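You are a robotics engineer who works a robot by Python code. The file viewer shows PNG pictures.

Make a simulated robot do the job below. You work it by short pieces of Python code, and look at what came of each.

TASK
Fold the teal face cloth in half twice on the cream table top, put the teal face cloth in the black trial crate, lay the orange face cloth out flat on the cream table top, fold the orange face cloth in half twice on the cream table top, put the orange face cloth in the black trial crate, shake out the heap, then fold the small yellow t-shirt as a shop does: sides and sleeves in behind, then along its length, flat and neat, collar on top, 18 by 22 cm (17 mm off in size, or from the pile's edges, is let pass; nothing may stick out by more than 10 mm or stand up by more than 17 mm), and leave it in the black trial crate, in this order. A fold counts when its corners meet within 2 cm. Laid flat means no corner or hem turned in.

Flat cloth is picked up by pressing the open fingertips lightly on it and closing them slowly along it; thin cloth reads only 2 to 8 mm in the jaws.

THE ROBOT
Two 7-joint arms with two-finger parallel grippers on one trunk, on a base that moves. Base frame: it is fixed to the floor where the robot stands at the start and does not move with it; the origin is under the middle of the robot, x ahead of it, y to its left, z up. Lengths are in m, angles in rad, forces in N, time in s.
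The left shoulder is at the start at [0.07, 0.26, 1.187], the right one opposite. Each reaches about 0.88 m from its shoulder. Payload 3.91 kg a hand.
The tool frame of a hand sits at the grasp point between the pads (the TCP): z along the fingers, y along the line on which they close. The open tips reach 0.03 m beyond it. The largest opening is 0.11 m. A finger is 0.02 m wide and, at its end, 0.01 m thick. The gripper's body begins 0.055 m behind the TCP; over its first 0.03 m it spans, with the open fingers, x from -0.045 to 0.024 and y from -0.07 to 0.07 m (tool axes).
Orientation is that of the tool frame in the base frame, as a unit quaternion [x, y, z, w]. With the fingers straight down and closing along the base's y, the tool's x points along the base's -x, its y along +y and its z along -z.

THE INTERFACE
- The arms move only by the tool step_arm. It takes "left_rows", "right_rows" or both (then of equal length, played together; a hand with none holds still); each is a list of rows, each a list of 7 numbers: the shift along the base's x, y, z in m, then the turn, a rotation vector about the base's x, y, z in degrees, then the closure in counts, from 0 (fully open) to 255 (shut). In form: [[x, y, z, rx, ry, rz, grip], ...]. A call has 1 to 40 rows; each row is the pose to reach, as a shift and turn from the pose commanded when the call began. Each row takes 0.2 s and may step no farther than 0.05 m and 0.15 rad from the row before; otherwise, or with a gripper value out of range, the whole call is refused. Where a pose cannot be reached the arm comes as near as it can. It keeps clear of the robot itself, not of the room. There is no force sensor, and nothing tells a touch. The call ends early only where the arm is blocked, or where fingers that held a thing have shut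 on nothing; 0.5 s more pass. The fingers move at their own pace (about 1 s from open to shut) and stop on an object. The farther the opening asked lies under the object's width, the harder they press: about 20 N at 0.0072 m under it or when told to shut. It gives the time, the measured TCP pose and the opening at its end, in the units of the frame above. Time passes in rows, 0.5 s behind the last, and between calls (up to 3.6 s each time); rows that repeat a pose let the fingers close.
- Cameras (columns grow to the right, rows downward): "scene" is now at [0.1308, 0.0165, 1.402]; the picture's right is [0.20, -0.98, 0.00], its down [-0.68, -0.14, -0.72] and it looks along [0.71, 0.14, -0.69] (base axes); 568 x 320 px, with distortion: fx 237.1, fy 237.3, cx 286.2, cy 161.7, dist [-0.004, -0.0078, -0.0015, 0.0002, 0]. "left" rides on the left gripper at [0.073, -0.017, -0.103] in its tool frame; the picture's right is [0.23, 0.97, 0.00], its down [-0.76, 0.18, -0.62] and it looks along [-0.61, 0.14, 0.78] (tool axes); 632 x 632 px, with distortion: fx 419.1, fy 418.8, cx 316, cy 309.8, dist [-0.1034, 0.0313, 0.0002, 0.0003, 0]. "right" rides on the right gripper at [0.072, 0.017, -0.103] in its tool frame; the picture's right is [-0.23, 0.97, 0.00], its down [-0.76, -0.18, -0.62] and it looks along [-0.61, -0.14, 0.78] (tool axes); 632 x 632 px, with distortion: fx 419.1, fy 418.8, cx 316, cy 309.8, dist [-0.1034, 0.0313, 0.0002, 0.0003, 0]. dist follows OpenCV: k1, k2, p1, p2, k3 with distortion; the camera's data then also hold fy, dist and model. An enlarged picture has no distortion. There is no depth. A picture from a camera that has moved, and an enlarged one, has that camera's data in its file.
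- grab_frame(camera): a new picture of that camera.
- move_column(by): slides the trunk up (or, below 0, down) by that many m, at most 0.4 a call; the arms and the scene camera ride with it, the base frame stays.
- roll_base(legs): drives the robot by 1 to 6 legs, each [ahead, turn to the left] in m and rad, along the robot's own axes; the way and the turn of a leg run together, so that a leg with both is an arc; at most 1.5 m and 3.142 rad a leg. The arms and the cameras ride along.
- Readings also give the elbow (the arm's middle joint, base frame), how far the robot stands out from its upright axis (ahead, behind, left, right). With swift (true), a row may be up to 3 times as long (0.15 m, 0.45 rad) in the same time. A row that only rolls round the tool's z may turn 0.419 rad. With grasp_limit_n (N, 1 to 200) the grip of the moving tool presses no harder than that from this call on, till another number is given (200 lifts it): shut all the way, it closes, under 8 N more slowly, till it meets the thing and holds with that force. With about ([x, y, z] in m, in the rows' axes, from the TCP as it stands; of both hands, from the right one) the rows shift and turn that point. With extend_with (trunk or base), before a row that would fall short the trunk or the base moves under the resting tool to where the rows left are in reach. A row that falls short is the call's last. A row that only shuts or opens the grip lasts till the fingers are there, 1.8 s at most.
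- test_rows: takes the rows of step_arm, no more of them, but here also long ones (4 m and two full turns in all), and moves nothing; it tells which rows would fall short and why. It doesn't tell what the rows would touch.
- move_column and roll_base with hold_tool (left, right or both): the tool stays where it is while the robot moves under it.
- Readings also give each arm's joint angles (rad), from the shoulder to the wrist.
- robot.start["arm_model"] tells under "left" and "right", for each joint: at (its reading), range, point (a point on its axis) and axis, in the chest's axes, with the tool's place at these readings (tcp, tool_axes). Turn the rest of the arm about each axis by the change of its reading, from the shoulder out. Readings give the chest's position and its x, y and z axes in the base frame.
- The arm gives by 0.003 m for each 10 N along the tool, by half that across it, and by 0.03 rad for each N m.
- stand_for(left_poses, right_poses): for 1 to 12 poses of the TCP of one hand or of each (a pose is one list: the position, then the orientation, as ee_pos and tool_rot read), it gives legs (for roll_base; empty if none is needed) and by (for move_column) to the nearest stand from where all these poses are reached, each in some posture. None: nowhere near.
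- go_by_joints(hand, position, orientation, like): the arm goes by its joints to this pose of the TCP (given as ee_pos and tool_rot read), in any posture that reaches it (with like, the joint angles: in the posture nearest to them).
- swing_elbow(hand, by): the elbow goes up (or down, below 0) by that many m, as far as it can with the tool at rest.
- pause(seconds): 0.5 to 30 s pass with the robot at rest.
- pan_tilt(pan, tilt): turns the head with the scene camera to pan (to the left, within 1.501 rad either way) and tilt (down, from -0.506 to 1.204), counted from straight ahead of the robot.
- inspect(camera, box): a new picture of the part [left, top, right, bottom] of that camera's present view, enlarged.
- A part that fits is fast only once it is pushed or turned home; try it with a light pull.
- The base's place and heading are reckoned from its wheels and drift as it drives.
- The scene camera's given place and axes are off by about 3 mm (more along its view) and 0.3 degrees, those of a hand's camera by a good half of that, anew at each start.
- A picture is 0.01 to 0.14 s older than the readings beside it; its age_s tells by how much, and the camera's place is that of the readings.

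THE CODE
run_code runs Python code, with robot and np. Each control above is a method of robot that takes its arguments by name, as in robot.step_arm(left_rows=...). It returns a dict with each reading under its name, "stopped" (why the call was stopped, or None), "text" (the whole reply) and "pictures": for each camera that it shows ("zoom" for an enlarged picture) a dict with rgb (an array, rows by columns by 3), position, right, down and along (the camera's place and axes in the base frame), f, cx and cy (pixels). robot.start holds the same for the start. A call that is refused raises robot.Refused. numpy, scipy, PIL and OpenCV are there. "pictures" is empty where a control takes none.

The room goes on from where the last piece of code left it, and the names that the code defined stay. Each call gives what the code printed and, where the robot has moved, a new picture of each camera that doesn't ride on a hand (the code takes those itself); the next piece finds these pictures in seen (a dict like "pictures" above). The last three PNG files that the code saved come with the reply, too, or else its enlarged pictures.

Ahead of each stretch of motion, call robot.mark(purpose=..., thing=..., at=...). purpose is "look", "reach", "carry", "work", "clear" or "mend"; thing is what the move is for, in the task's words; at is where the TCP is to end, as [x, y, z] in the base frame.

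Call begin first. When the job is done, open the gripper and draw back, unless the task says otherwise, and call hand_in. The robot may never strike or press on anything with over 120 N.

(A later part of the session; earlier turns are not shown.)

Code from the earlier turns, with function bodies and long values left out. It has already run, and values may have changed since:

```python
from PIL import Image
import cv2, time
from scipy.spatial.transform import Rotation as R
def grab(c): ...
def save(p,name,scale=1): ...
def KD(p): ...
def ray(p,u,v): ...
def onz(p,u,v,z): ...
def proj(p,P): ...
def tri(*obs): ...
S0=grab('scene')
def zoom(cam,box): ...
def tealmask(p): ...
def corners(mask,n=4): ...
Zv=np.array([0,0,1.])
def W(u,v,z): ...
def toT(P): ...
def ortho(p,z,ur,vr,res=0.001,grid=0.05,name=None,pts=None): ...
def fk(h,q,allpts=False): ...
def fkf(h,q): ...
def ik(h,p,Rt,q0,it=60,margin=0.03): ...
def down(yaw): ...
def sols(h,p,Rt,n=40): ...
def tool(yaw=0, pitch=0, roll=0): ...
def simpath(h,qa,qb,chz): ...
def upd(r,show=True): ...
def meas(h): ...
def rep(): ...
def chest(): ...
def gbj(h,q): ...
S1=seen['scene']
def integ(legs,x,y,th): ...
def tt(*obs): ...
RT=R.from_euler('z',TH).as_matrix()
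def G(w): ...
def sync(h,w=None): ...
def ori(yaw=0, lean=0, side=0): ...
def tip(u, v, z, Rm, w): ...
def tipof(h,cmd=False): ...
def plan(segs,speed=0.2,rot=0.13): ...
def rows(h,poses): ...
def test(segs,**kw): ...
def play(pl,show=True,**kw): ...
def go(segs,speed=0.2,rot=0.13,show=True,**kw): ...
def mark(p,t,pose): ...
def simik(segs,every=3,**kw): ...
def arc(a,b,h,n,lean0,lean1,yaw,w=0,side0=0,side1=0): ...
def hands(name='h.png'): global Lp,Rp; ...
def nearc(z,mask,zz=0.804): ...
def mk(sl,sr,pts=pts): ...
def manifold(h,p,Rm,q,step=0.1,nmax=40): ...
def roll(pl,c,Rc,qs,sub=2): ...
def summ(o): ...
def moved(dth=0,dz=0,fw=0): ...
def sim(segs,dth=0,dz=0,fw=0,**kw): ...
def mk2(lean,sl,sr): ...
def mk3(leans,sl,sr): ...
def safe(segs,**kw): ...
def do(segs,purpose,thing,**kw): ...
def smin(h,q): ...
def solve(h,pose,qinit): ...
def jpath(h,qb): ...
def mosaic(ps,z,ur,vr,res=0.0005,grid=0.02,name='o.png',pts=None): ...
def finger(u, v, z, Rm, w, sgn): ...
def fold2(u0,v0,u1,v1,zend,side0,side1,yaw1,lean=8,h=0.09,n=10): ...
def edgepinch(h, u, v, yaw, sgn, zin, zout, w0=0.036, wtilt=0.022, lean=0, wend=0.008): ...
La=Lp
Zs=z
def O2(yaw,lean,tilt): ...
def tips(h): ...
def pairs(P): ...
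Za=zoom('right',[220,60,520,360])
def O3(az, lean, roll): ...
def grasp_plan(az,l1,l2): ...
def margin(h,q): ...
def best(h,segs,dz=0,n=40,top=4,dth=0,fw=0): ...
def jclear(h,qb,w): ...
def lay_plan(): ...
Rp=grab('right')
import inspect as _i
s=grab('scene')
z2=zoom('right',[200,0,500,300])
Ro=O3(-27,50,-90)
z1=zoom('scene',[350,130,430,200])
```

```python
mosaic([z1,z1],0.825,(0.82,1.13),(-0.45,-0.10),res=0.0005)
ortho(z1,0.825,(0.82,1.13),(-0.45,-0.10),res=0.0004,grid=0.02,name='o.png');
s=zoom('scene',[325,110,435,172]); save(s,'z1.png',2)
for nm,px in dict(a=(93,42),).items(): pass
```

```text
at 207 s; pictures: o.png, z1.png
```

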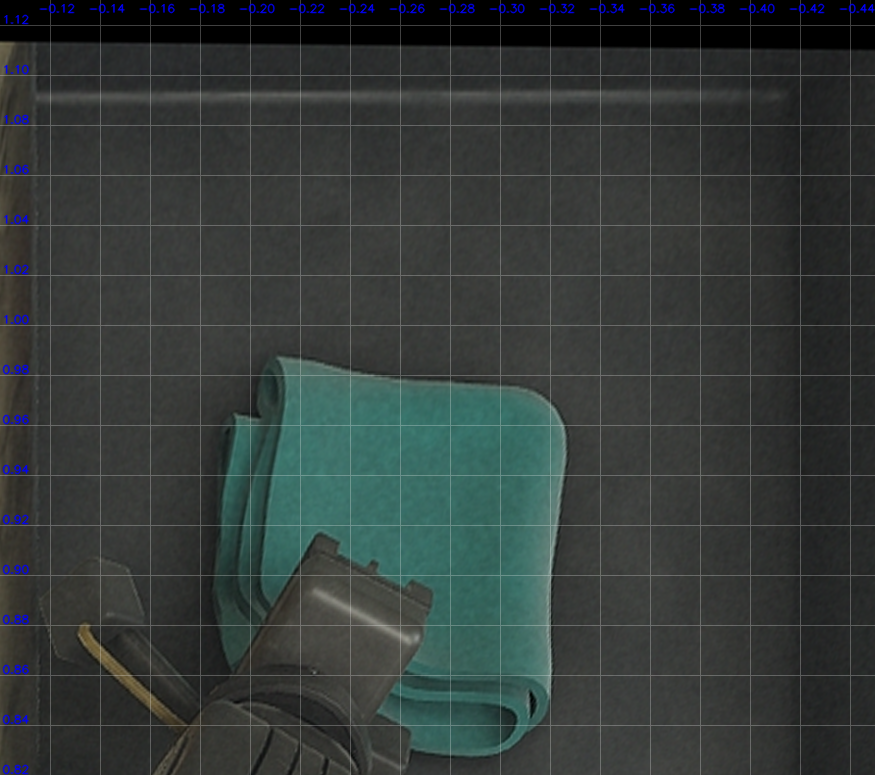

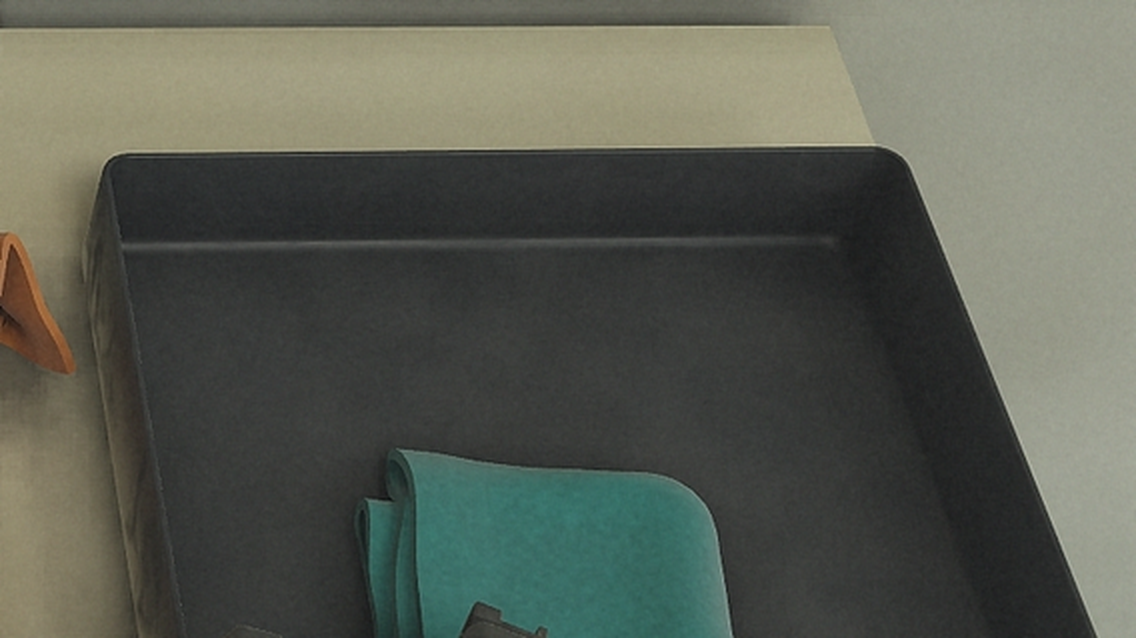

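```python
ok=do([dict(R=tip(0.99,-0.303,0.821,Ro,0),v=0.12)],'carry','teal face cloth')
z1=zoom('scene',[360,115,440,185]); save(z1,'z1.png',1.5)
hands()
print(Ro[:,1]@Zv, tips('right'))
```

```text
r q2min -0.09 elb v -0.167..-0.119 q5 0.29..0.44 q6 -0.50..-0.42 q7 1.55..1.65 emax 0.0001 end [ 0.379  0.028  0.131  0.903  0.292 -0.417  1.65 ]
6 rows: every row is in reach
l tcpT [0.7283, 0.3195, 0.9094] w 0.0496 elbT [0.394 0.367 1.04 ] q [-0.087, 0.003, -0.098, 1.943, -0.204, -1.684, 0.312]
r tcpT [0.9698, -0.2926, 0.8411] w 0.0102 elbT [ 0.561 -0.167  1.079] q [0.379, 0.028, 0.127, 0.908, 0.3, -0.419, 1.651]
t 209.0 base [0.2939, 0.1729, 0.195] chest [0.2957, 0.1725, 1.4193] out [0.68, 0.28, 0.32, 0.42]
r tip [0.9903, -0.3032, 0.8219] err [ 0.3 -0.2  0.9]
+y finger [0.9932, -0.3047, 0.8258] -y finger [0.9873, -0.3017, 0.8179]
0.7660444431189782 None
at 209 s; pictures: scene, z1.png, h.png
```

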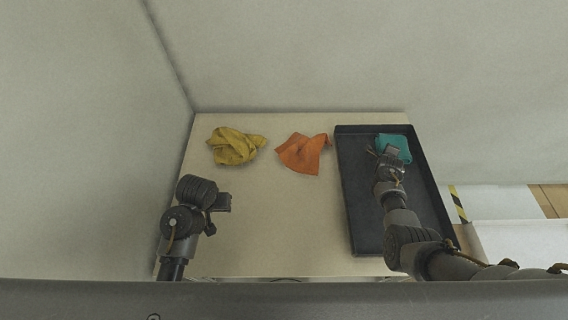

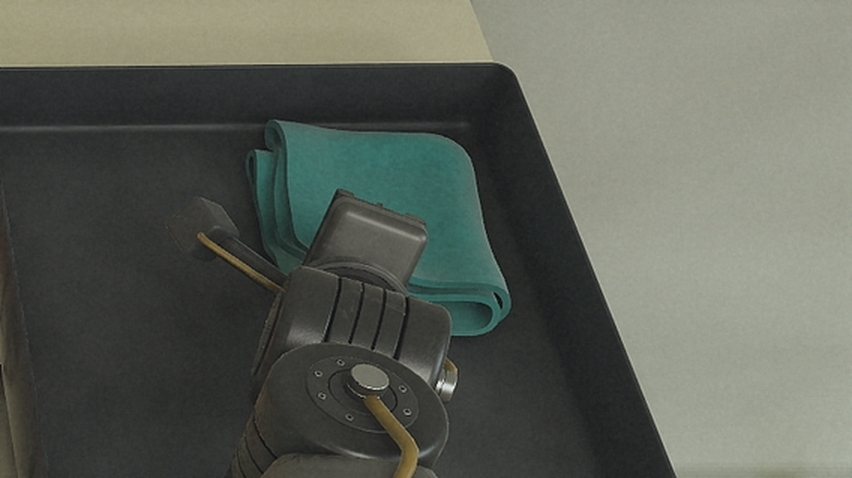

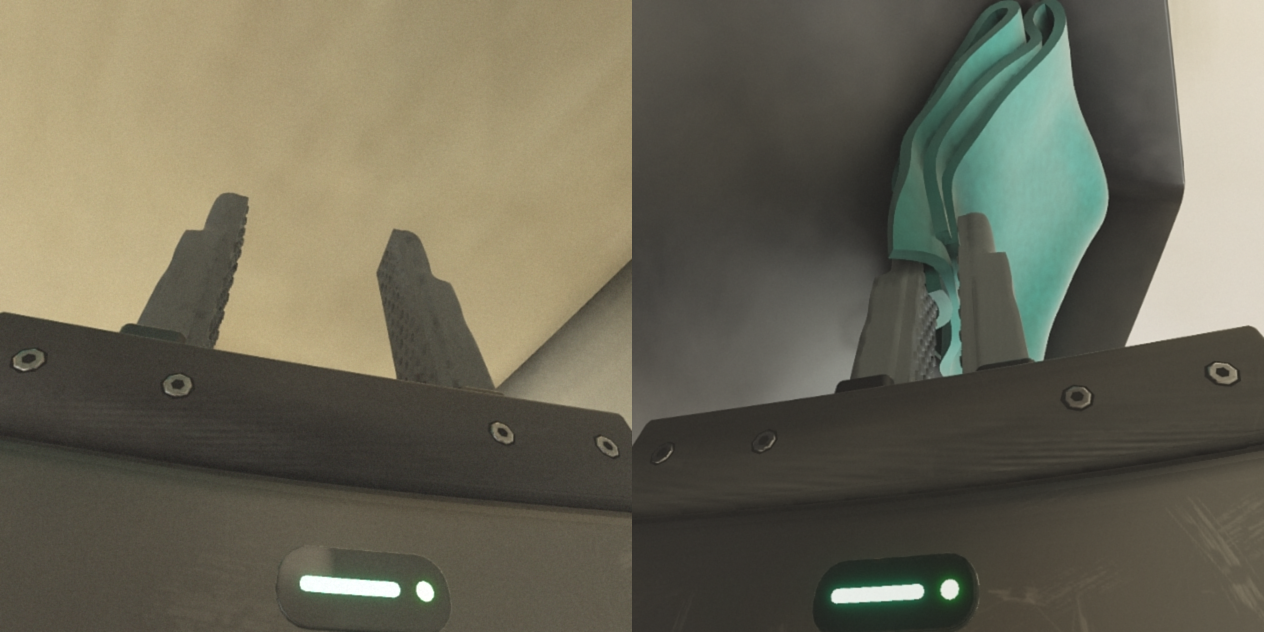

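```python
d=np.array([np.cos(np.radians(-27)),np.sin(np.radians(-27))])
f0=np.array([0.9873,-0.3017])
segs=[dict(R=finger(*f0,0.817,Ro,0.018,-1),n=2),dict(R=finger(*f0,0.8175,Ro,0.036,-1),n=3),
      dict(R=finger(*(f0-0.05*d),0.821,Ro,0.04,-1),v=0.08),dict(R=finger(*(f0-0.07*d),0.845,Ro,0.04,-1),v=0.15)]
ok=do(segs,'clear','teal face cloth')
z1=zoom('scene',[370,120,430,175]); save(z1,'z1.png',2)
hands()
```

```text
r q2min -0.02 elb v -0.170..-0.146 q5 0.29..0.40 q6 -0.63..-0.42 q7 1.56..1.65 emax 0.0002 end [ 0.175 -0.024  0.083  1.338  0.396 -0.628  1.555]
11 rows: every row is in reach
l tcpT [0.7283, 0.3195, 0.9095] w 0.0496 elbT [0.394 0.367 1.04 ] q [-0.087, 0.003, -0.099, 1.941, -0.204, -1.682, 0.312]
r tcpT [0.9154, -0.2652, 0.8799] w 0.0406 elbT [ 0.488 -0.147  1.053] q [0.175, -0.019, 0.073, 1.339, 0.403, -0.632, 1.564]
t 211.8 base [0.2939, 0.1729, 0.195] chest [0.2956, 0.1724, 1.4199] out [0.64, 0.28, 0.32, 0.4]
r tip [0.9358, -0.2757, 0.8606] err [-0.5  0.1  0.2]
at 212 s; pictures: scene, z1.png, h.png
```

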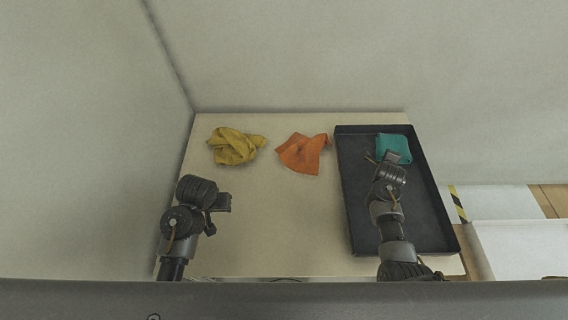

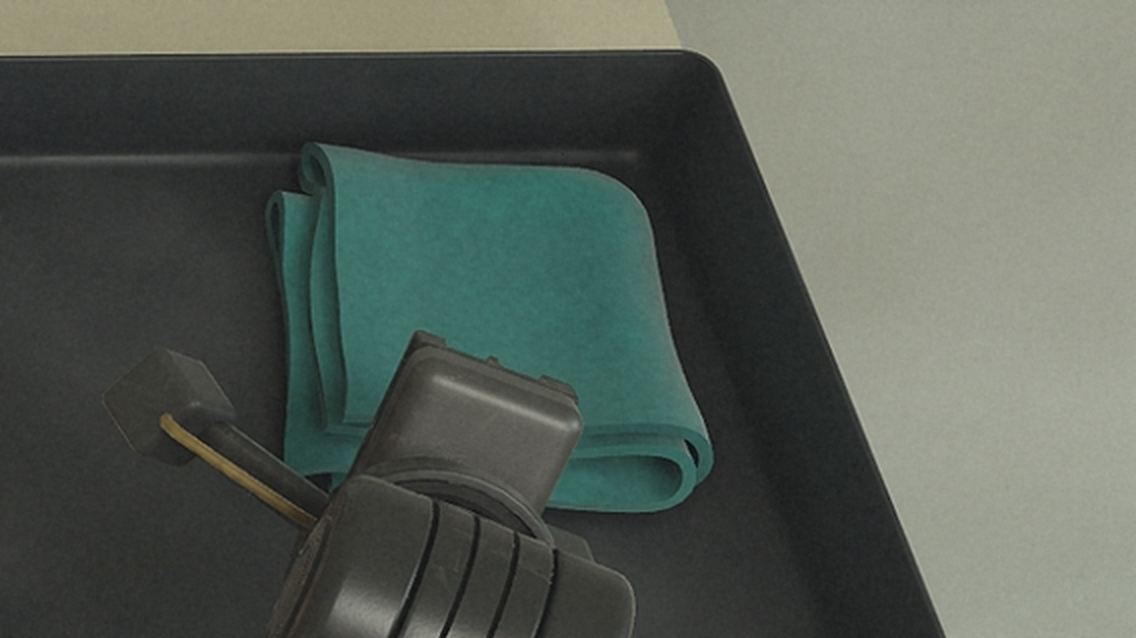

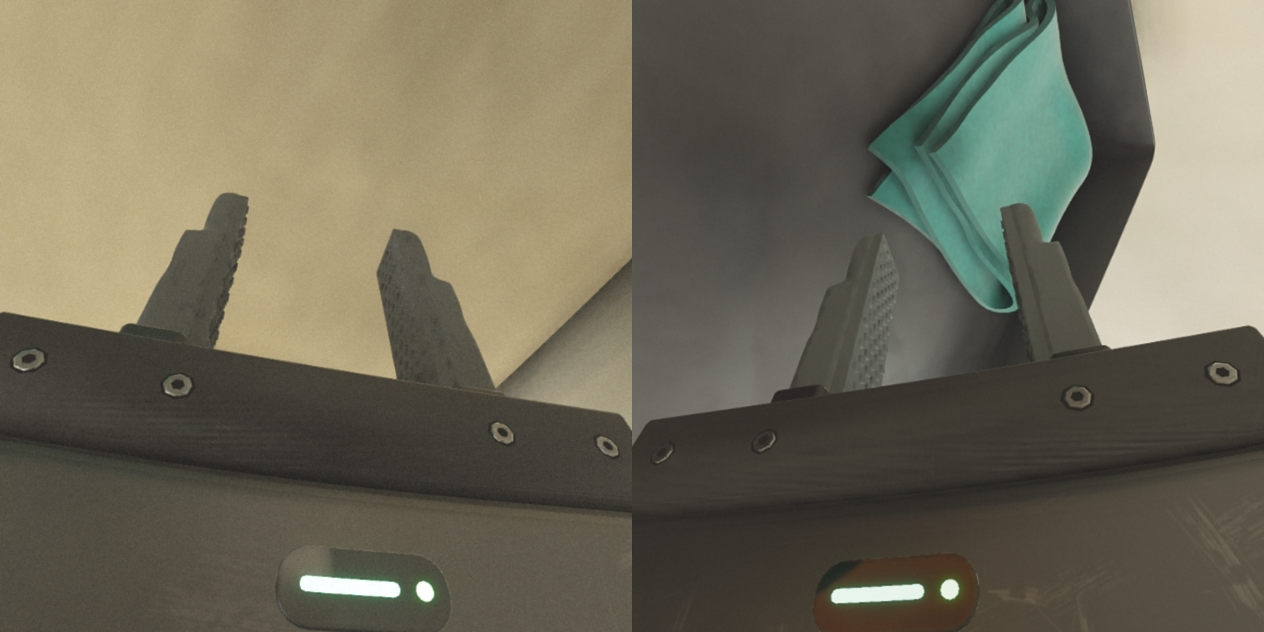

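```python
T1=zoom('right',[210,110,350,250]); save(T1,'z1.png',1.5)
T1s=z1
oz=zoom('scene',[265,120,345,185]); save(oz,'z2.png',2)
ortho(oz,0.803,(0.86,1.2),(-0.13,0.2),res=0.0004,grid=0.02,name='o.png');
```

```text
at 212 s; pictures: z1.png, z2.png, o.png
```

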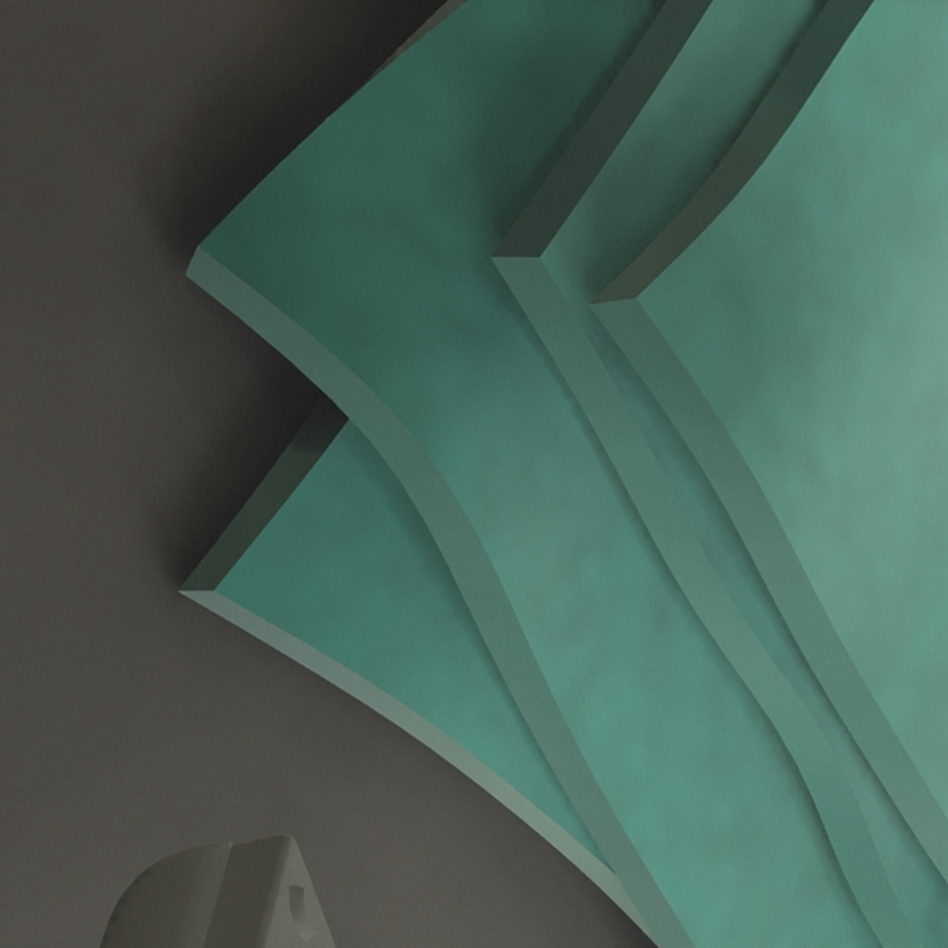

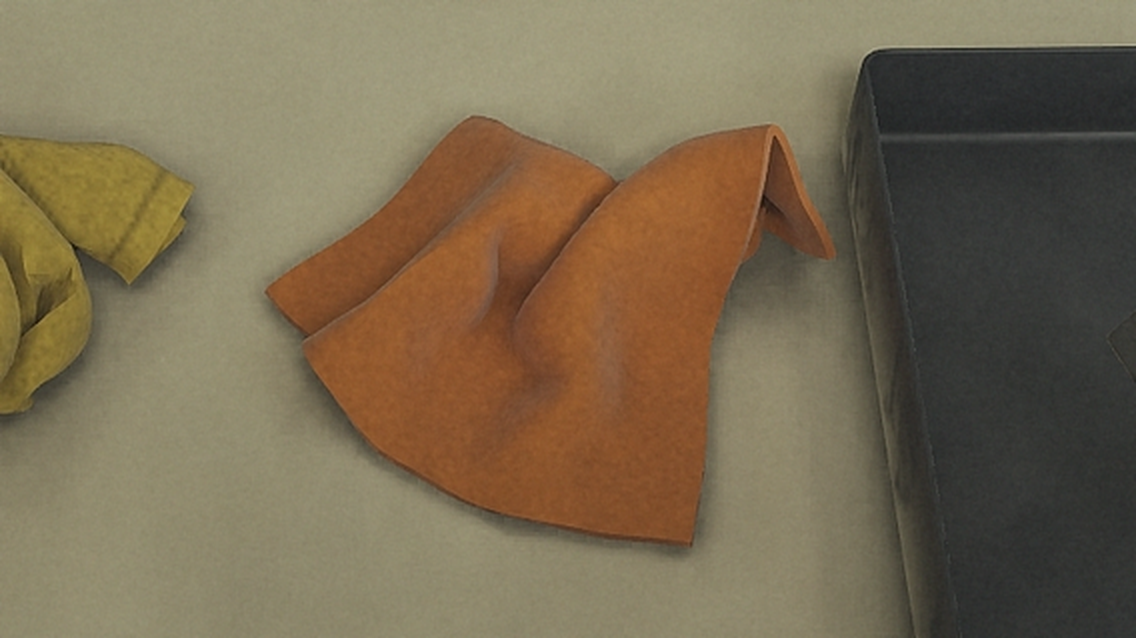

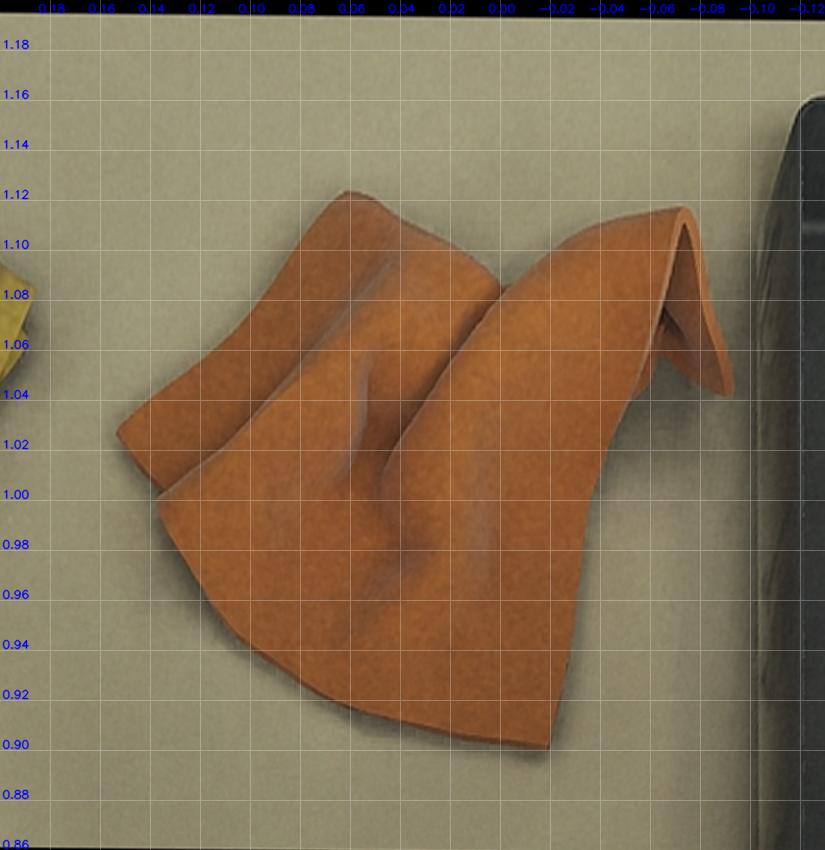

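```python
zz=zoom('scene',[380,150,400,170]); save(zz,'z1.png',2)
for nm,(x,y),zs in (('L1',(614,300),(0.816,0.822,0.828)),('L2',(516,258),(0.812,0.818,0.824)),('L3',(193,260),(0.807,0.812,0.818)),('L4',(197,591),(0.806,0.81,0.815))):
    print(nm,[toT(onz(T1,x/1.5,y/1.5,z_)).round(4).tolist() for z_ in zs])
print(toT(T1['position']))
```

```text
L1 [[0.9832, -0.285, 0.816], [0.9793, -0.2802, 0.822], [0.9753, -0.2754, 0.828]]
L2 [[0.9814, -0.279, 0.812], [0.9776, -0.2745, 0.818], [0.9739, -0.2701, 0.824]]
L3 [[0.9651, -0.2609, 0.807], [0.9626, -0.2579, 0.812], [0.9596, -0.2543, 0.818]]
L4 [[0.9491, -0.2745, 0.806], [0.9476, -0.2718, 0.81], [0.9456, -0.2684, 0.815]]
[ 0.889 -0.17   0.959]
at 212 s; pictures: z1.png
```

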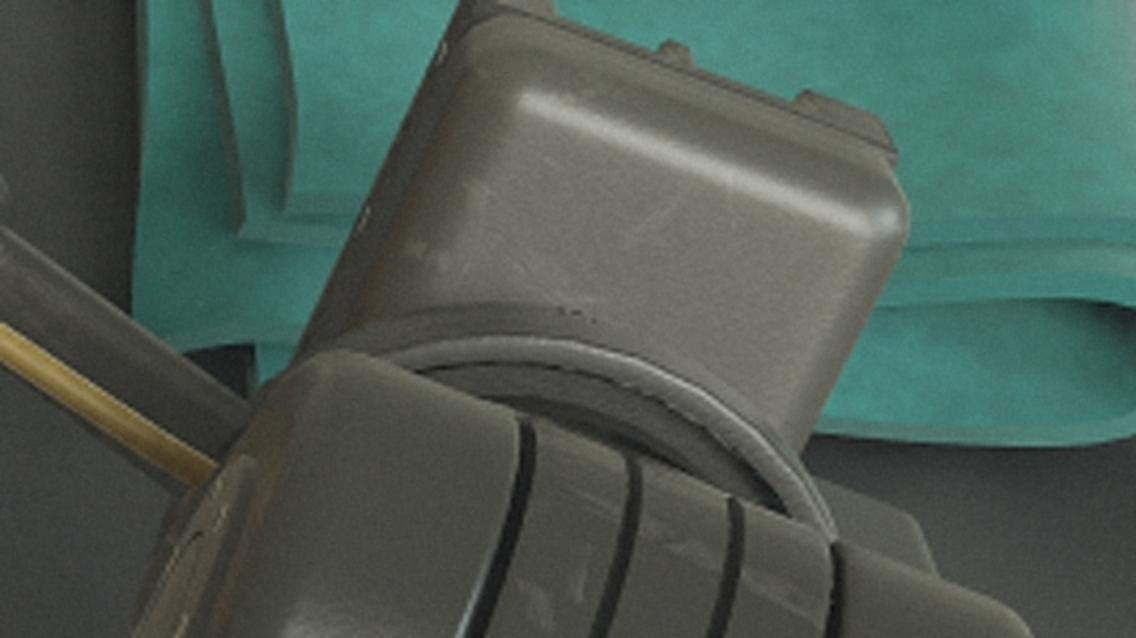

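```python
print('L1',tt((T1,614/1.5,300/1.5),(zz,288/2,207/2)))
print('L2',tt((T1,516/1.5,258/1.5),(zz,240/2,230/2)))
print('L3 approx',tt((T1,193/1.5,260/1.5),(zz,130/2,375/2)))
```

```text
L1 (array([ 0.978, -0.28 ,  0.821]), array([0.001, 0.001]))
L2 (array([ 0.978, -0.275,  0.816]), array([0.001, 0.001]))
L3 approx (array([ 0.97 , -0.268,  0.792]), array([0.002, 0.002]))
at 212 s; pictures: none, as the robot has not moved
```

```python
pics={k:v for k,v in globals().items() if isinstance(v,dict) and 'rgb' in v}
names=list(pics)
th=[]
for k in names:
    im=Image.fromarray(pics[k]['rgb']).copy();im.thumbnail((200,200));t=np.zeros((200,200,3),np.uint8);a_=np.array(im);t[:a_.shape[0],:a_.shape[1]]=a_
    cv2.putText(t,k,(3,195),0,0.6,(255,0,0),2);th.append(t)
while len(th)%8: th.append(np.zeros((200,200,3),np.uint8))
save(np.vstack([np.hstack(th[i:i+8]) for i in range(0,len(th),8)]),'o.png')
print(len(names),names)
for h in ('left','right'): print([j['range'] for j in robot.start['arm_model'][h]['joints']] if 'joints' in robot.start['arm_model'][h] else robot.start['arm_model'][h])
```

```text
33 ['s', 'L0', 'R0', 'S0', 'Z', 'z1', 'z2', 'z3', 'Zor0', 'Zsh0', 'Zor1', 'S1', 'Zsh1', 'Zcr1', 'L1', 'S2', 'S3', 'L3', 'R3', 'za', 'zb', 'zc', 'Lp', 'Rp', 'z', 'La', 'Za', 'Zs', 'zz', 'Sc', 'T1', 'T1s', 'oz']
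{'at': [2.52444, 0.61209, -2.35811, 1.76366, -1.29887, 0.69412, 2.51135], 'range': [[-1.15192, 2.96706], [-0.40143, 2.56563], [-2.56563, 2.56563], [0.03491, 2.51327], [-1.46608, 1.46608], [-2.00713, 2.00713], [-3.00197, 3.00197]], 'point': [[0.0698, 0.1877, 0.0001], [0.0698, 0.26, 0.0001], [0.1236, 0.3252, 0.0759], [0.2742, 0.4595, 0.2503], [0.4574, 0.3165, 0.2224], [0.4975, 0.3457, 0.1628], [0.4976, 0.3456, 0.1078]], 'axis': [[0.0, -1.0, -0.0001], [-0.8156, -0.0001, 0.5786], [-0.4735, -0.5745, -0.6676], [0.3401, 0.5799, -0.7403], [-0.6204, -0.4532, -0.64], [-0.5893, 0.8079, -0.0008], [-0.0008, 0.0004, 1.0]], 'slides': [False, False, False, False, False, False, False], 'tcp': [0.4977, 0.3456, -0.0272], 'tool_axes': [[-1.0, -0.0001, -0.0008], [-0.0001, 1.0, -0.0004], [0.0008, -0.0004, -1.0]]}
{'at': [2.62306, 0.07505, -2.25427, 2.18829, -0.53739, 0.58957, -2.65918], 'range': [[-1.15192, 2.96706], [-0.40143, 2.56563], [-2.56563, 2.56563], [0.03491, 2.51327], [-1.46608, 1.46608], [-2.00713, 2.00713], [-3.00197, 3.00197]], 'point': [[0.0698, -0.1879, 0.0001], [0.0698, -0.2603, 0.0001], [0.1259, -0.2688, 0.0984], [0.2747, -0.2647, 0.3197], [0.3404, -0.0963, 0.1708], [0.3785, -0.0764, 0.1063], [0.3784, -0.0765, 0.0513]], 'axis': [[0.0, -1.0, -0.0001], [0.8686, 0.0001, -0.4955], [0.4941, -0.075, 0.8662], [-0.6501, 0.6297, 0.4254], [0.7371, 0.3866, 0.5543], [-0.464, 0.8858, -0.0008], [-0.0015, -0.0017, -1.0]], 'slides': [False, False, False, False, False, False, False], 'tcp': [0.3782, -0.0767, -0.0837], 'tool_axes': [[-1.0, -0.0001, 0.0015], [-0.0001, 1.0, -0.0017], [-0.0015, -0.0017, -1.0]]}
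at 212 s; pictures: o.png
```

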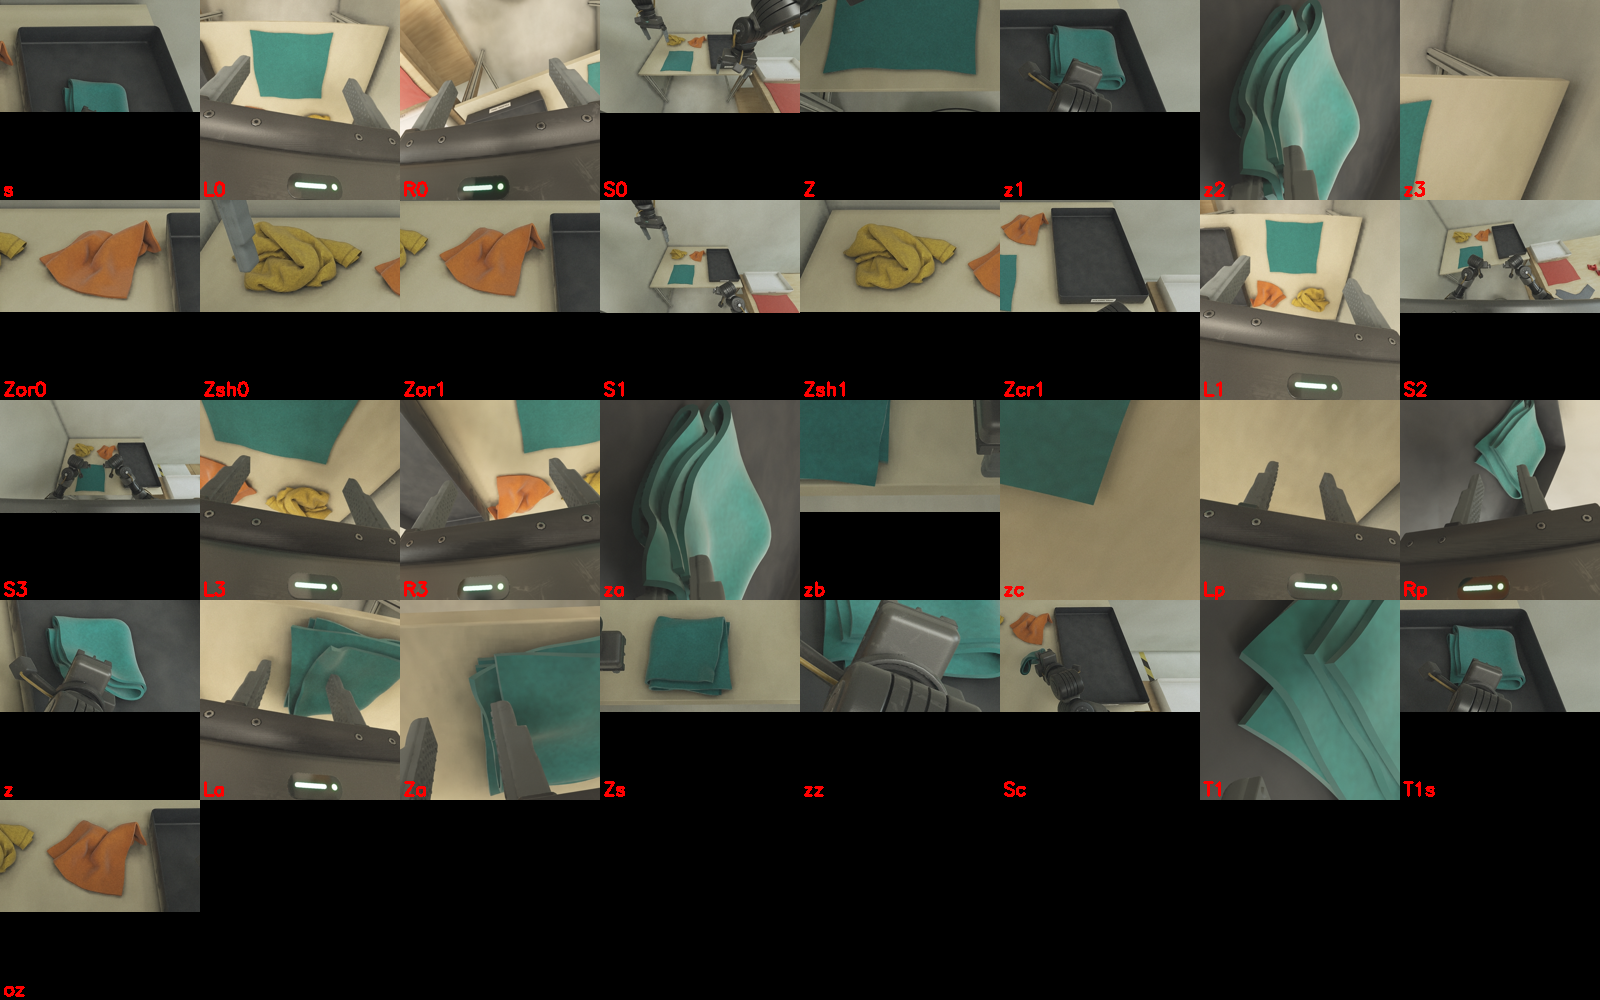

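```python
save(Zs,'z1.png',2);save(np.hstack([Za['rgb'],La['rgb']]),'z2.png')
for h,y in (('left',0),('right',0)):
    pass
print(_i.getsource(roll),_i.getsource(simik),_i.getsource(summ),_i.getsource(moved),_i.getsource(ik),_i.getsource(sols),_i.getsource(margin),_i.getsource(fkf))
```

```text
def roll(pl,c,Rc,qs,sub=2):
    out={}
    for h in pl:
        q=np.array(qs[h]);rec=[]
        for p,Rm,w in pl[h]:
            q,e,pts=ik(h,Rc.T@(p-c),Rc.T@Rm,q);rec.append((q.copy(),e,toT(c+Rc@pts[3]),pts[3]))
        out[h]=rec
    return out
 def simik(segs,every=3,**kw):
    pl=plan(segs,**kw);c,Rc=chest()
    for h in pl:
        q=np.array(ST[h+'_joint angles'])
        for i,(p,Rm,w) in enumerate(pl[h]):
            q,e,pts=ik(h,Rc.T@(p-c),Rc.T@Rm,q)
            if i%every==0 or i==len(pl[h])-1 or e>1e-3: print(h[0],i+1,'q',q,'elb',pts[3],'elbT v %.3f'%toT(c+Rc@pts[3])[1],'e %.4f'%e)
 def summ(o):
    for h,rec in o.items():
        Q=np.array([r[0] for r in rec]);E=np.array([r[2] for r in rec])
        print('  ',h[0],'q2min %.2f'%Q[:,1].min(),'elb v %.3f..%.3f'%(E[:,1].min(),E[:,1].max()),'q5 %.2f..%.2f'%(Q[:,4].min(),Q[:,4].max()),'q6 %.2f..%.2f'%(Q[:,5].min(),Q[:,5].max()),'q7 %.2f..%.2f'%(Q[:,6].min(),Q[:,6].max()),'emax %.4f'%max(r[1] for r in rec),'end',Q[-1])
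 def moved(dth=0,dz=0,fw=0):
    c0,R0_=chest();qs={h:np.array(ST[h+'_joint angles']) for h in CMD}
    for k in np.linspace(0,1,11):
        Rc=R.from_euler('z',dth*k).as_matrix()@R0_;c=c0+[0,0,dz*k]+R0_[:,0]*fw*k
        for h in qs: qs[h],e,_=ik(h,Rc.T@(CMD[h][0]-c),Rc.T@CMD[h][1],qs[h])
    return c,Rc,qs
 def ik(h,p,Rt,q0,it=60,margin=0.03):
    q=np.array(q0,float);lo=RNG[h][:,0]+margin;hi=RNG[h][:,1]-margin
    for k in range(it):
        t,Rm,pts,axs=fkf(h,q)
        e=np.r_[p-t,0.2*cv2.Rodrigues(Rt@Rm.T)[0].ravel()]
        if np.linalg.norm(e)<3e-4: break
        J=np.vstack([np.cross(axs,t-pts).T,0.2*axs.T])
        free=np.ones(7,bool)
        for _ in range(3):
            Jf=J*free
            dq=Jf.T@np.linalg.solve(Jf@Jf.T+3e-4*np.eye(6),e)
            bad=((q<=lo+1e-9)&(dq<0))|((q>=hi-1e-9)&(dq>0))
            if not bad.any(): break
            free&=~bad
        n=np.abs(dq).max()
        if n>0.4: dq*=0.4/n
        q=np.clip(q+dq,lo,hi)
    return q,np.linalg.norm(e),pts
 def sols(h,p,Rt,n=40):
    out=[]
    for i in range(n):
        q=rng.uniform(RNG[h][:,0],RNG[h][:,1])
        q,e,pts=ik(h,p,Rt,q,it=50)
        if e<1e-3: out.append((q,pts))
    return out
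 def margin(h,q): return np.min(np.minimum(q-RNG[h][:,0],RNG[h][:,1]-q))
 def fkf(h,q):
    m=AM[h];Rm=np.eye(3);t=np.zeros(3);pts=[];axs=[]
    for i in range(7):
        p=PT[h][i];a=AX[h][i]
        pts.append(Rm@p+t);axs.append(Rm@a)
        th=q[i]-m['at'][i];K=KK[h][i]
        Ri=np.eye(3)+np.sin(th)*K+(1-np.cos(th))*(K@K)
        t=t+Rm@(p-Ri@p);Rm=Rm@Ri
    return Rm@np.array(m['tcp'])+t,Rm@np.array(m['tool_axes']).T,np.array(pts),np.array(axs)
at 212 s; pictures: z1.png, z2.png
```

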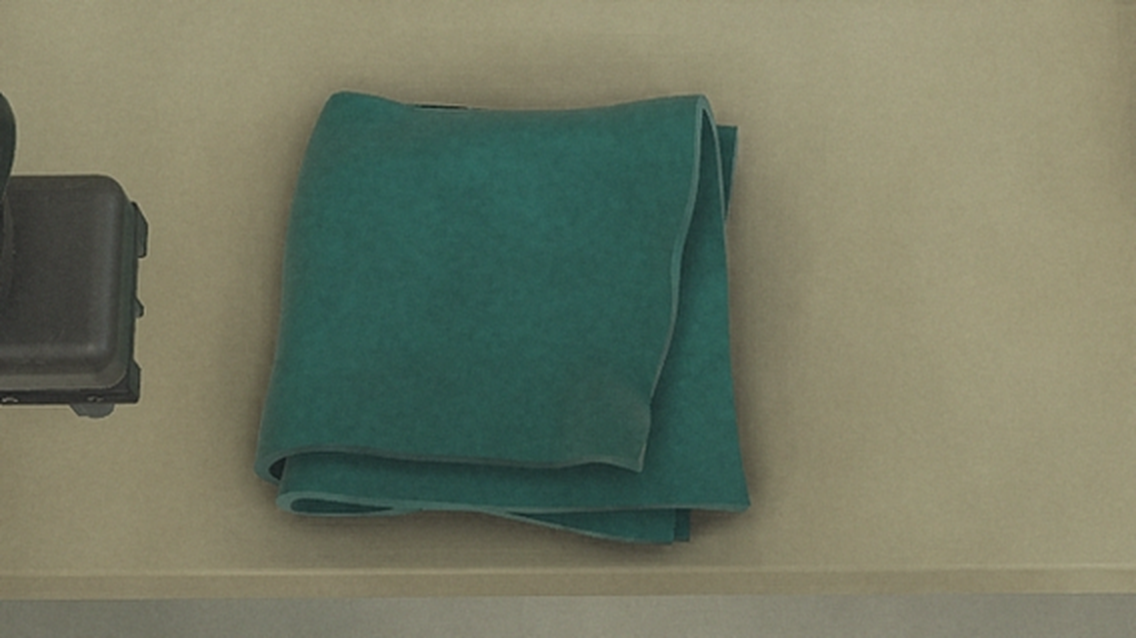

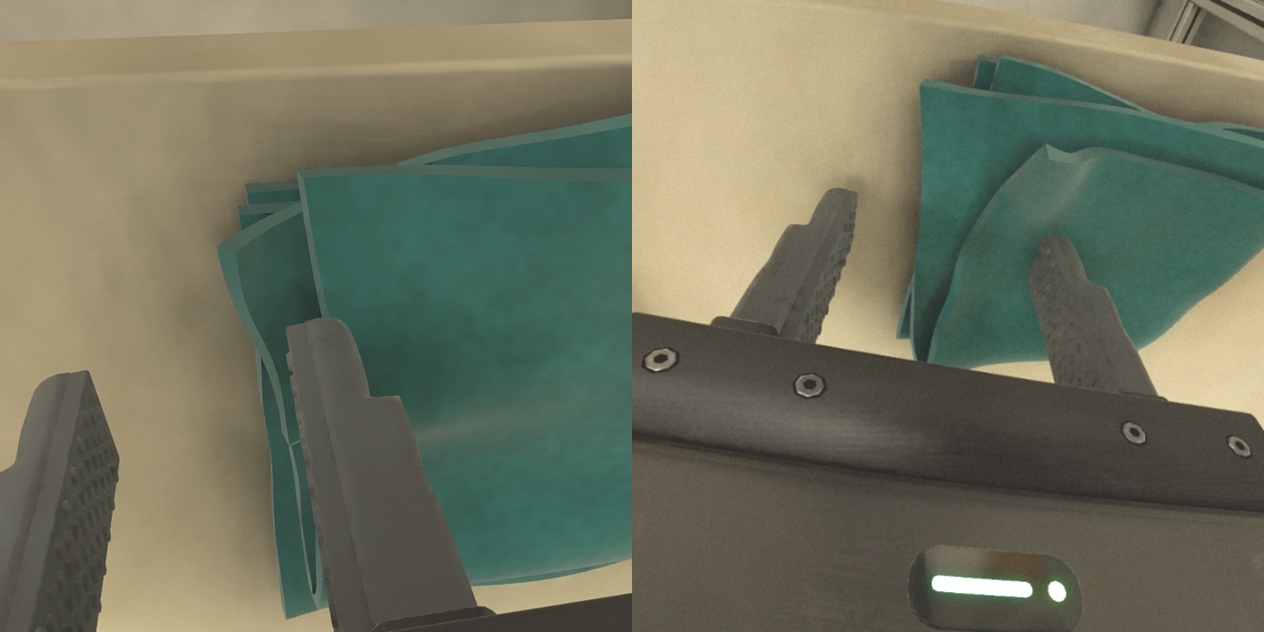

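```python
def OF(yaw,lean,side,az=0):
    # side tilt first (tips to the left), then lean about the fold axis, then azimuth
    return RT@R.from_euler('z',az,degrees=True).as_matrix()@R.from_euler('y',-lean,degrees=True).as_matrix()@R.from_euler('x',side,degrees=True).as_matrix()@R.from_euler('z',yaw,degrees=True).as_matrix()@np.diag([-1.,1,-1])
Rh=OF(-90,12,0)
print(toT(Rh[:,1]),toT(Rh[:,0]))
segs=[dict(R=tip(0.945,-0.287,0.845,Rh,0.034)),dict(R=tip(0.95,-0.287,0.808,Rh,0.034))]
safe(segs)
segs=[dict(R=tip(0.945,-0.287,0.845,OF(-90,6,0),0.034)),dict(R=tip(0.95,-0.287,0.808,OF(-90,6,0),0.034))]
safe(segs)
```

```text
[0.978 0.    0.208] [-0.  1. -0.]
   r q2min 0.01 elb v -0.213..-0.159 q5 -0.12..0.32 q6 -1.31..-0.76 q7 1.38..1.55 emax 0.0003 end [ 0.569  0.138  0.243  0.766 -0.101 -1.146  1.379]
8 rows: every row is in reach
   r q2min 0.01 elb v -0.217..-0.159 q5 -0.05..0.33 q6 -1.36..-0.78 q7 1.35..1.54 emax 0.0002 end [ 0.677  0.153  0.203  0.578 -0.043 -1.168  1.349]
8 rows: every row is in reach
at 212 s; pictures: scene
```

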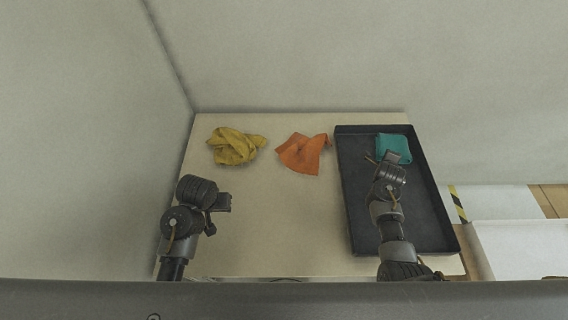

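```python
ok=do([dict(R=tip(0.945,-0.287,0.842,OF(-90,12,0),0.034))],'mend','teal face cloth')
hands()
T2=zoom('right',[180,120,460,400]); save(T2,'z1.png',1.5)
```

```text
r q2min 0.01 elb v -0.207..-0.159 q5 -0.12..0.32 q6 -1.30..-0.76 q7 1.39..1.55 emax 0.0001 end [ 0.519  0.122  0.267  0.97  -0.122 -1.299  1.389]
7 rows: every row is in reach
l tcpT [0.7285, 0.3195, 0.9094] w 0.0496 elbT [0.394 0.367 1.04 ] q [-0.087, 0.003, -0.099, 1.941, -0.204, -1.682, 0.312]
r tcpT [0.9391, -0.2874, 0.8714] w 0.0344 elbT [ 0.603 -0.205  1.109] q [0.518, 0.115, 0.272, 0.974, -0.091, -1.299, 1.36]
t 213.6 base [0.2939, 0.1729, 0.195] chest [0.2959, 0.1724, 1.4199] out [0.66, 0.28, 0.32, 0.44]
r tip [0.9455, -0.2875, 0.8421] err [ 0.5 -0.5  0.1]
at 214 s; pictures: scene, h.png, z1.png
```

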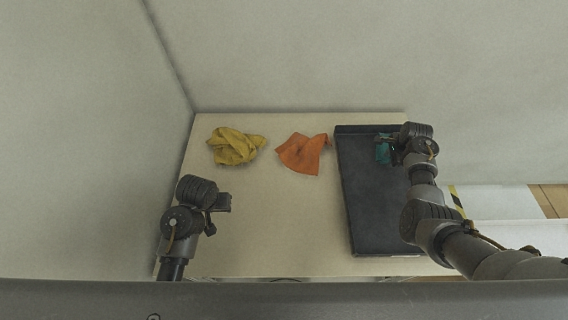

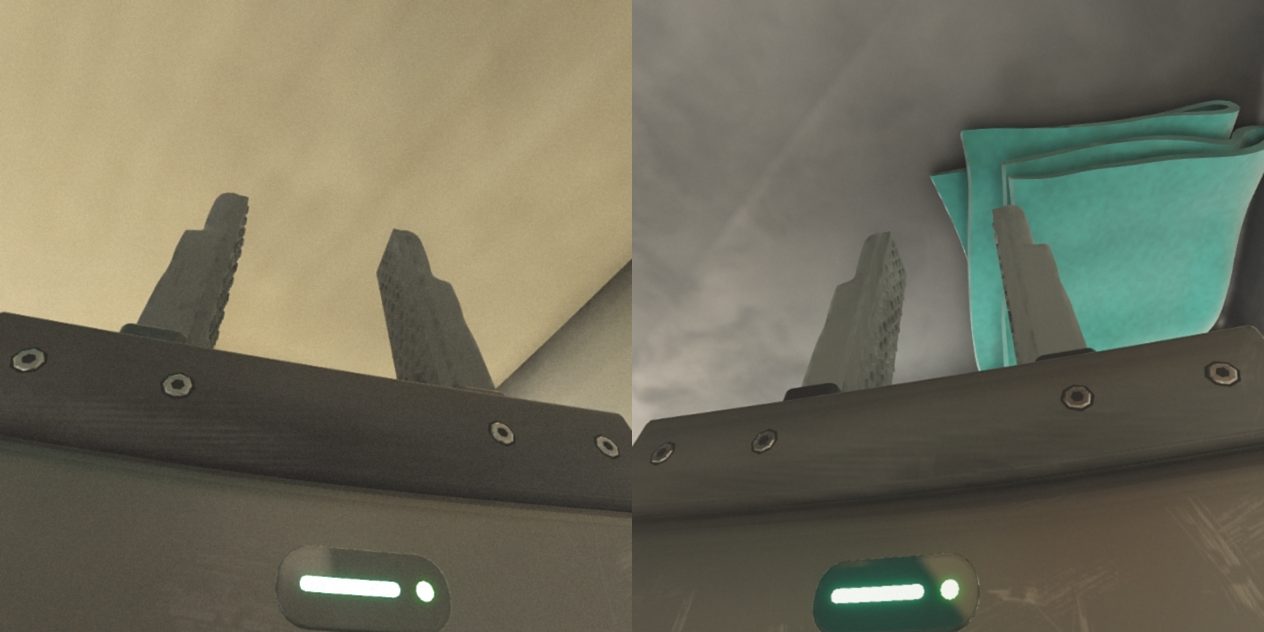

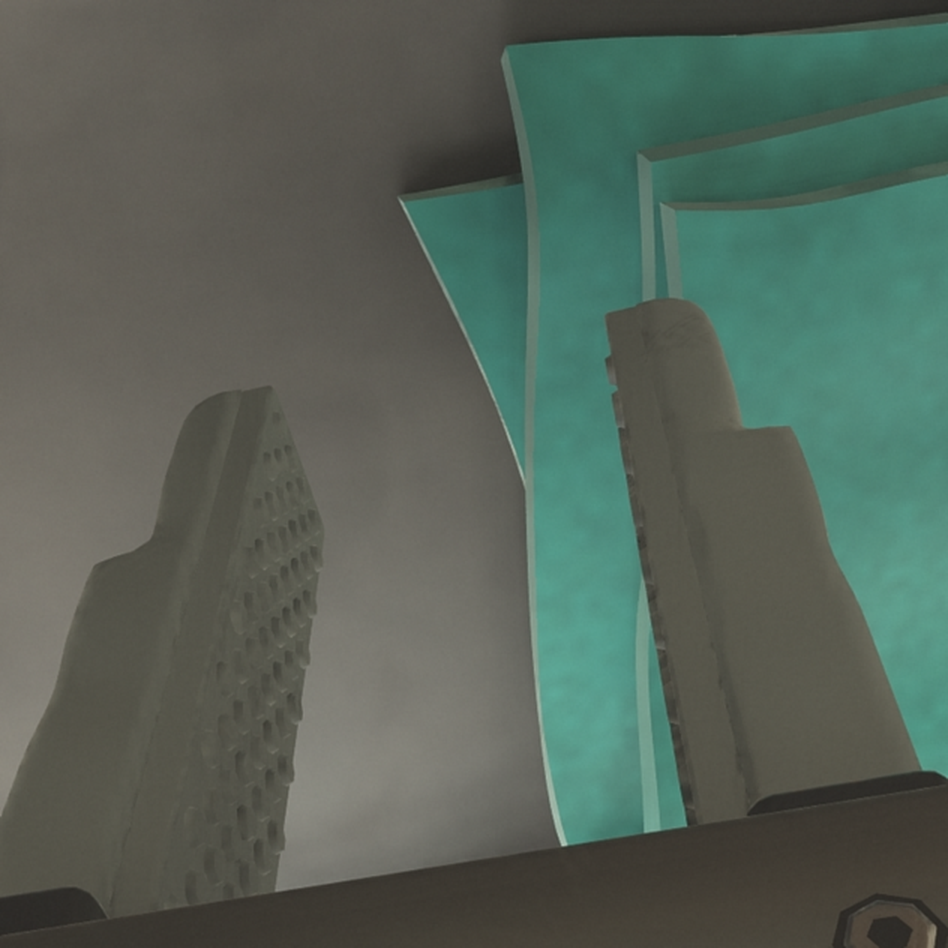

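```python
k=1/1.5
for nm,a_,b_ in (('L1 top',(636,298),(676,210)),('L2 top',(541,257),(651,161)),('L3 top',(200,245),(509,46)),('L3 bot',(186,273),(501,58)),('L4 top',(215,591),(403,202)),('L4 bot',(178,591),(398,196))):
    print(nm,tt((T1,a_[0]*k,a_[1]*k),(T2,b_[0]*k,b_[1]*k)))
print(toT(T2['position']))
mosaic([Rp],0.81,(0.92,1.02),(-0.36,-0.24),res=0.00015,grid=0.01)
```

```text
L1 top (array([ 0.978, -0.279,  0.826]), array([0., 0.]))
L2 top (array([ 0.978, -0.274,  0.821]), array([0., 0.]))
L3 top (array([ 0.966, -0.261,  0.806]), array([0., 0.]))
L3 bot (array([ 0.966, -0.263,  0.804]), array([0., 0.]))
L4 top (array([ 0.949, -0.275,  0.808]), array([0., 0.]))
L4 bot (array([ 0.949, -0.276,  0.803]), array([0., 0.]))
[ 0.935 -0.215  0.976]
at 214 s; pictures: o.png
```

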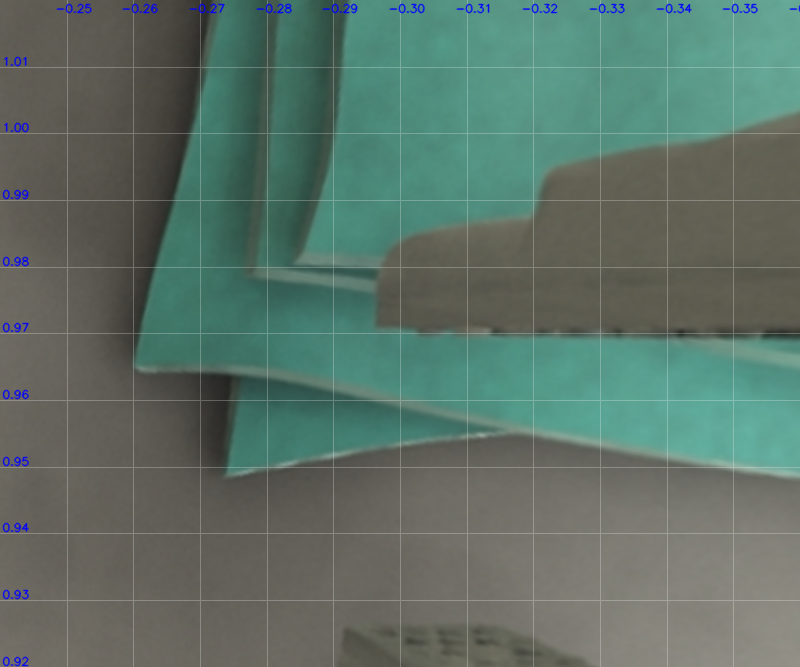

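```python
def pinpose(u,v,zin,zout,w,yaw,sgn,side=0,az=0,wt=0.022,sense=1):
    # inner finger (sgn side) pins at (u,v,zin); outer tip edge at zout. sense=+1: inner finger is ahead of the outer one
    a=np.degrees(np.arcsin(np.clip((zin-zout)/max(w,wt),-0.6,0.6)))*sense
    return finger(u,v,zin,OF(yaw,a,side,az),w,sgn)
p1=pinpose(1.001,-0.295,0.836,0.835,0.036,-90,1);p2=pinpose(1.001,-0.295,0.8165,0.8165,0.036,-90,1)
segs=[dict(R=p1),dict(R=p2,v=0.05)]
safe(segs)
```

```text
r q2min 0.16 elb v -0.226..-0.218 q5 -0.06..0.00 q6 -1.26..-1.00 q7 1.32..1.36 emax 0.0294 end [ 0.962  0.194  0.131  0.065 -0.001 -1.016  1.334]
4 rows: right hand would fall short: row 2, 3, 4 (row 2: the arm is stretched; short by 0.009 m and 0.035 rad; the last pose is in reach with the trunk moved by -0.2 m; with extend_with the robot looks for a place from which the rows are in reach)
at 214 s; pictures: scene
```

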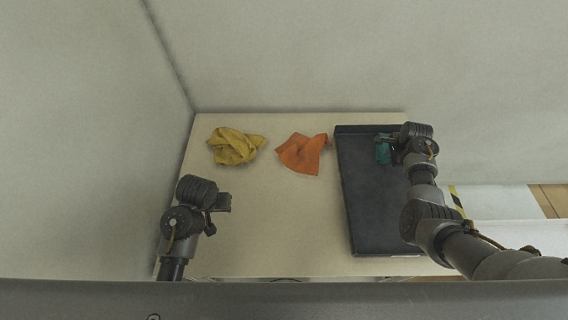

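```python
p3=pinpose(1.001,-0.295,0.8165,0.8165,0.008,-90,1)
segs=[dict(R=p1),dict(R=p2,v=0.05),dict(R=p3)]
for dz in (-0.05,-0.07,-0.1): sim(segs,dz=dz)
for fw in (0.05,0.07): sim(segs,fw=fw)
```

```text
r q2min 0.14 elb v -0.230..-0.214 q5 -0.08..0.00 q6 -1.46..-1.07 q7 1.33..1.38 emax 0.0128 end [ 1.05   0.198  0.112  0.065  0.001 -1.071  1.337]
   r q2min 0.14 elb v -0.230..-0.213 q5 -0.09..-0.00 q6 -1.53..-1.19 q7 1.34..1.39 emax 0.0039 end [ 1.009  0.192  0.119  0.182 -0.    -1.189  1.338]
   r q2min 0.13 elb v -0.229..-0.211 q5 -0.10..-0.06 q6 -1.62..-1.41 q7 1.38..1.40 emax 0.0001 end [ 0.911  0.188  0.131  0.486 -0.061 -1.41   1.395]
   r q2min 0.12 elb v -0.229..-0.207 q5 -0.10..-0.04 q6 -1.41..-1.16 q7 1.36..1.37 emax 0.0002 end [ 0.816  0.187  0.152  0.33  -0.038 -1.161  1.358]
   r q2min 0.11 elb v -0.223..-0.203 q5 -0.11..-0.06 q6 -1.45..-1.32 q7 1.36..1.38 emax 0.0002 end [ 0.66   0.169  0.187  0.638 -0.065 -1.315  1.375]
at 214 s; pictures: none, as the robot has not moved
```

```python
save(S0,'z1.png',2);save(S1,'z2.png',2)
print(robot.start['text'][:1500])
```

```text
time_s: 0.0
left_ee_pos: [0.4981, 0.3458, 1.1595]
left_tool_rot: [0.0, 1.0, 0.0, 0.0]
left_gripper_width: 0.11
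left_joint angles: [2.524, 0.613, -2.358, 1.763, -1.299, 0.695, 2.512]
left_elbow: [0.274, 0.46, 1.437]
right_ee_pos: [0.3785, -0.0765, 1.1031]
right_tool_rot: [0.0, 1.0, -0.001, -0.001]
right_gripper_width: 0.11
right_joint angles: [2.623, 0.075, -2.255, 2.189, -0.538, 0.59, -2.66]
right_elbow: [0.275, -0.265, 1.507]
trunk travel left (down, up): [-0.697, 0.243]
robot x, y, heading: [0.0014, -0.0005, 0.004]
stands out: [0.55, 0.28, 0.54, 0.35]
chest position: [0.0002, 0.0001, 1.187]
chest axes: [[1.0, 0.0, -0.0002], [0.0, 1.0, -0.0001], [0.0002, 0.0001, 1.0]]
head pan, tilt: [0.201, 0.766]
at 214 s; pictures: z1.png, z2.png
```

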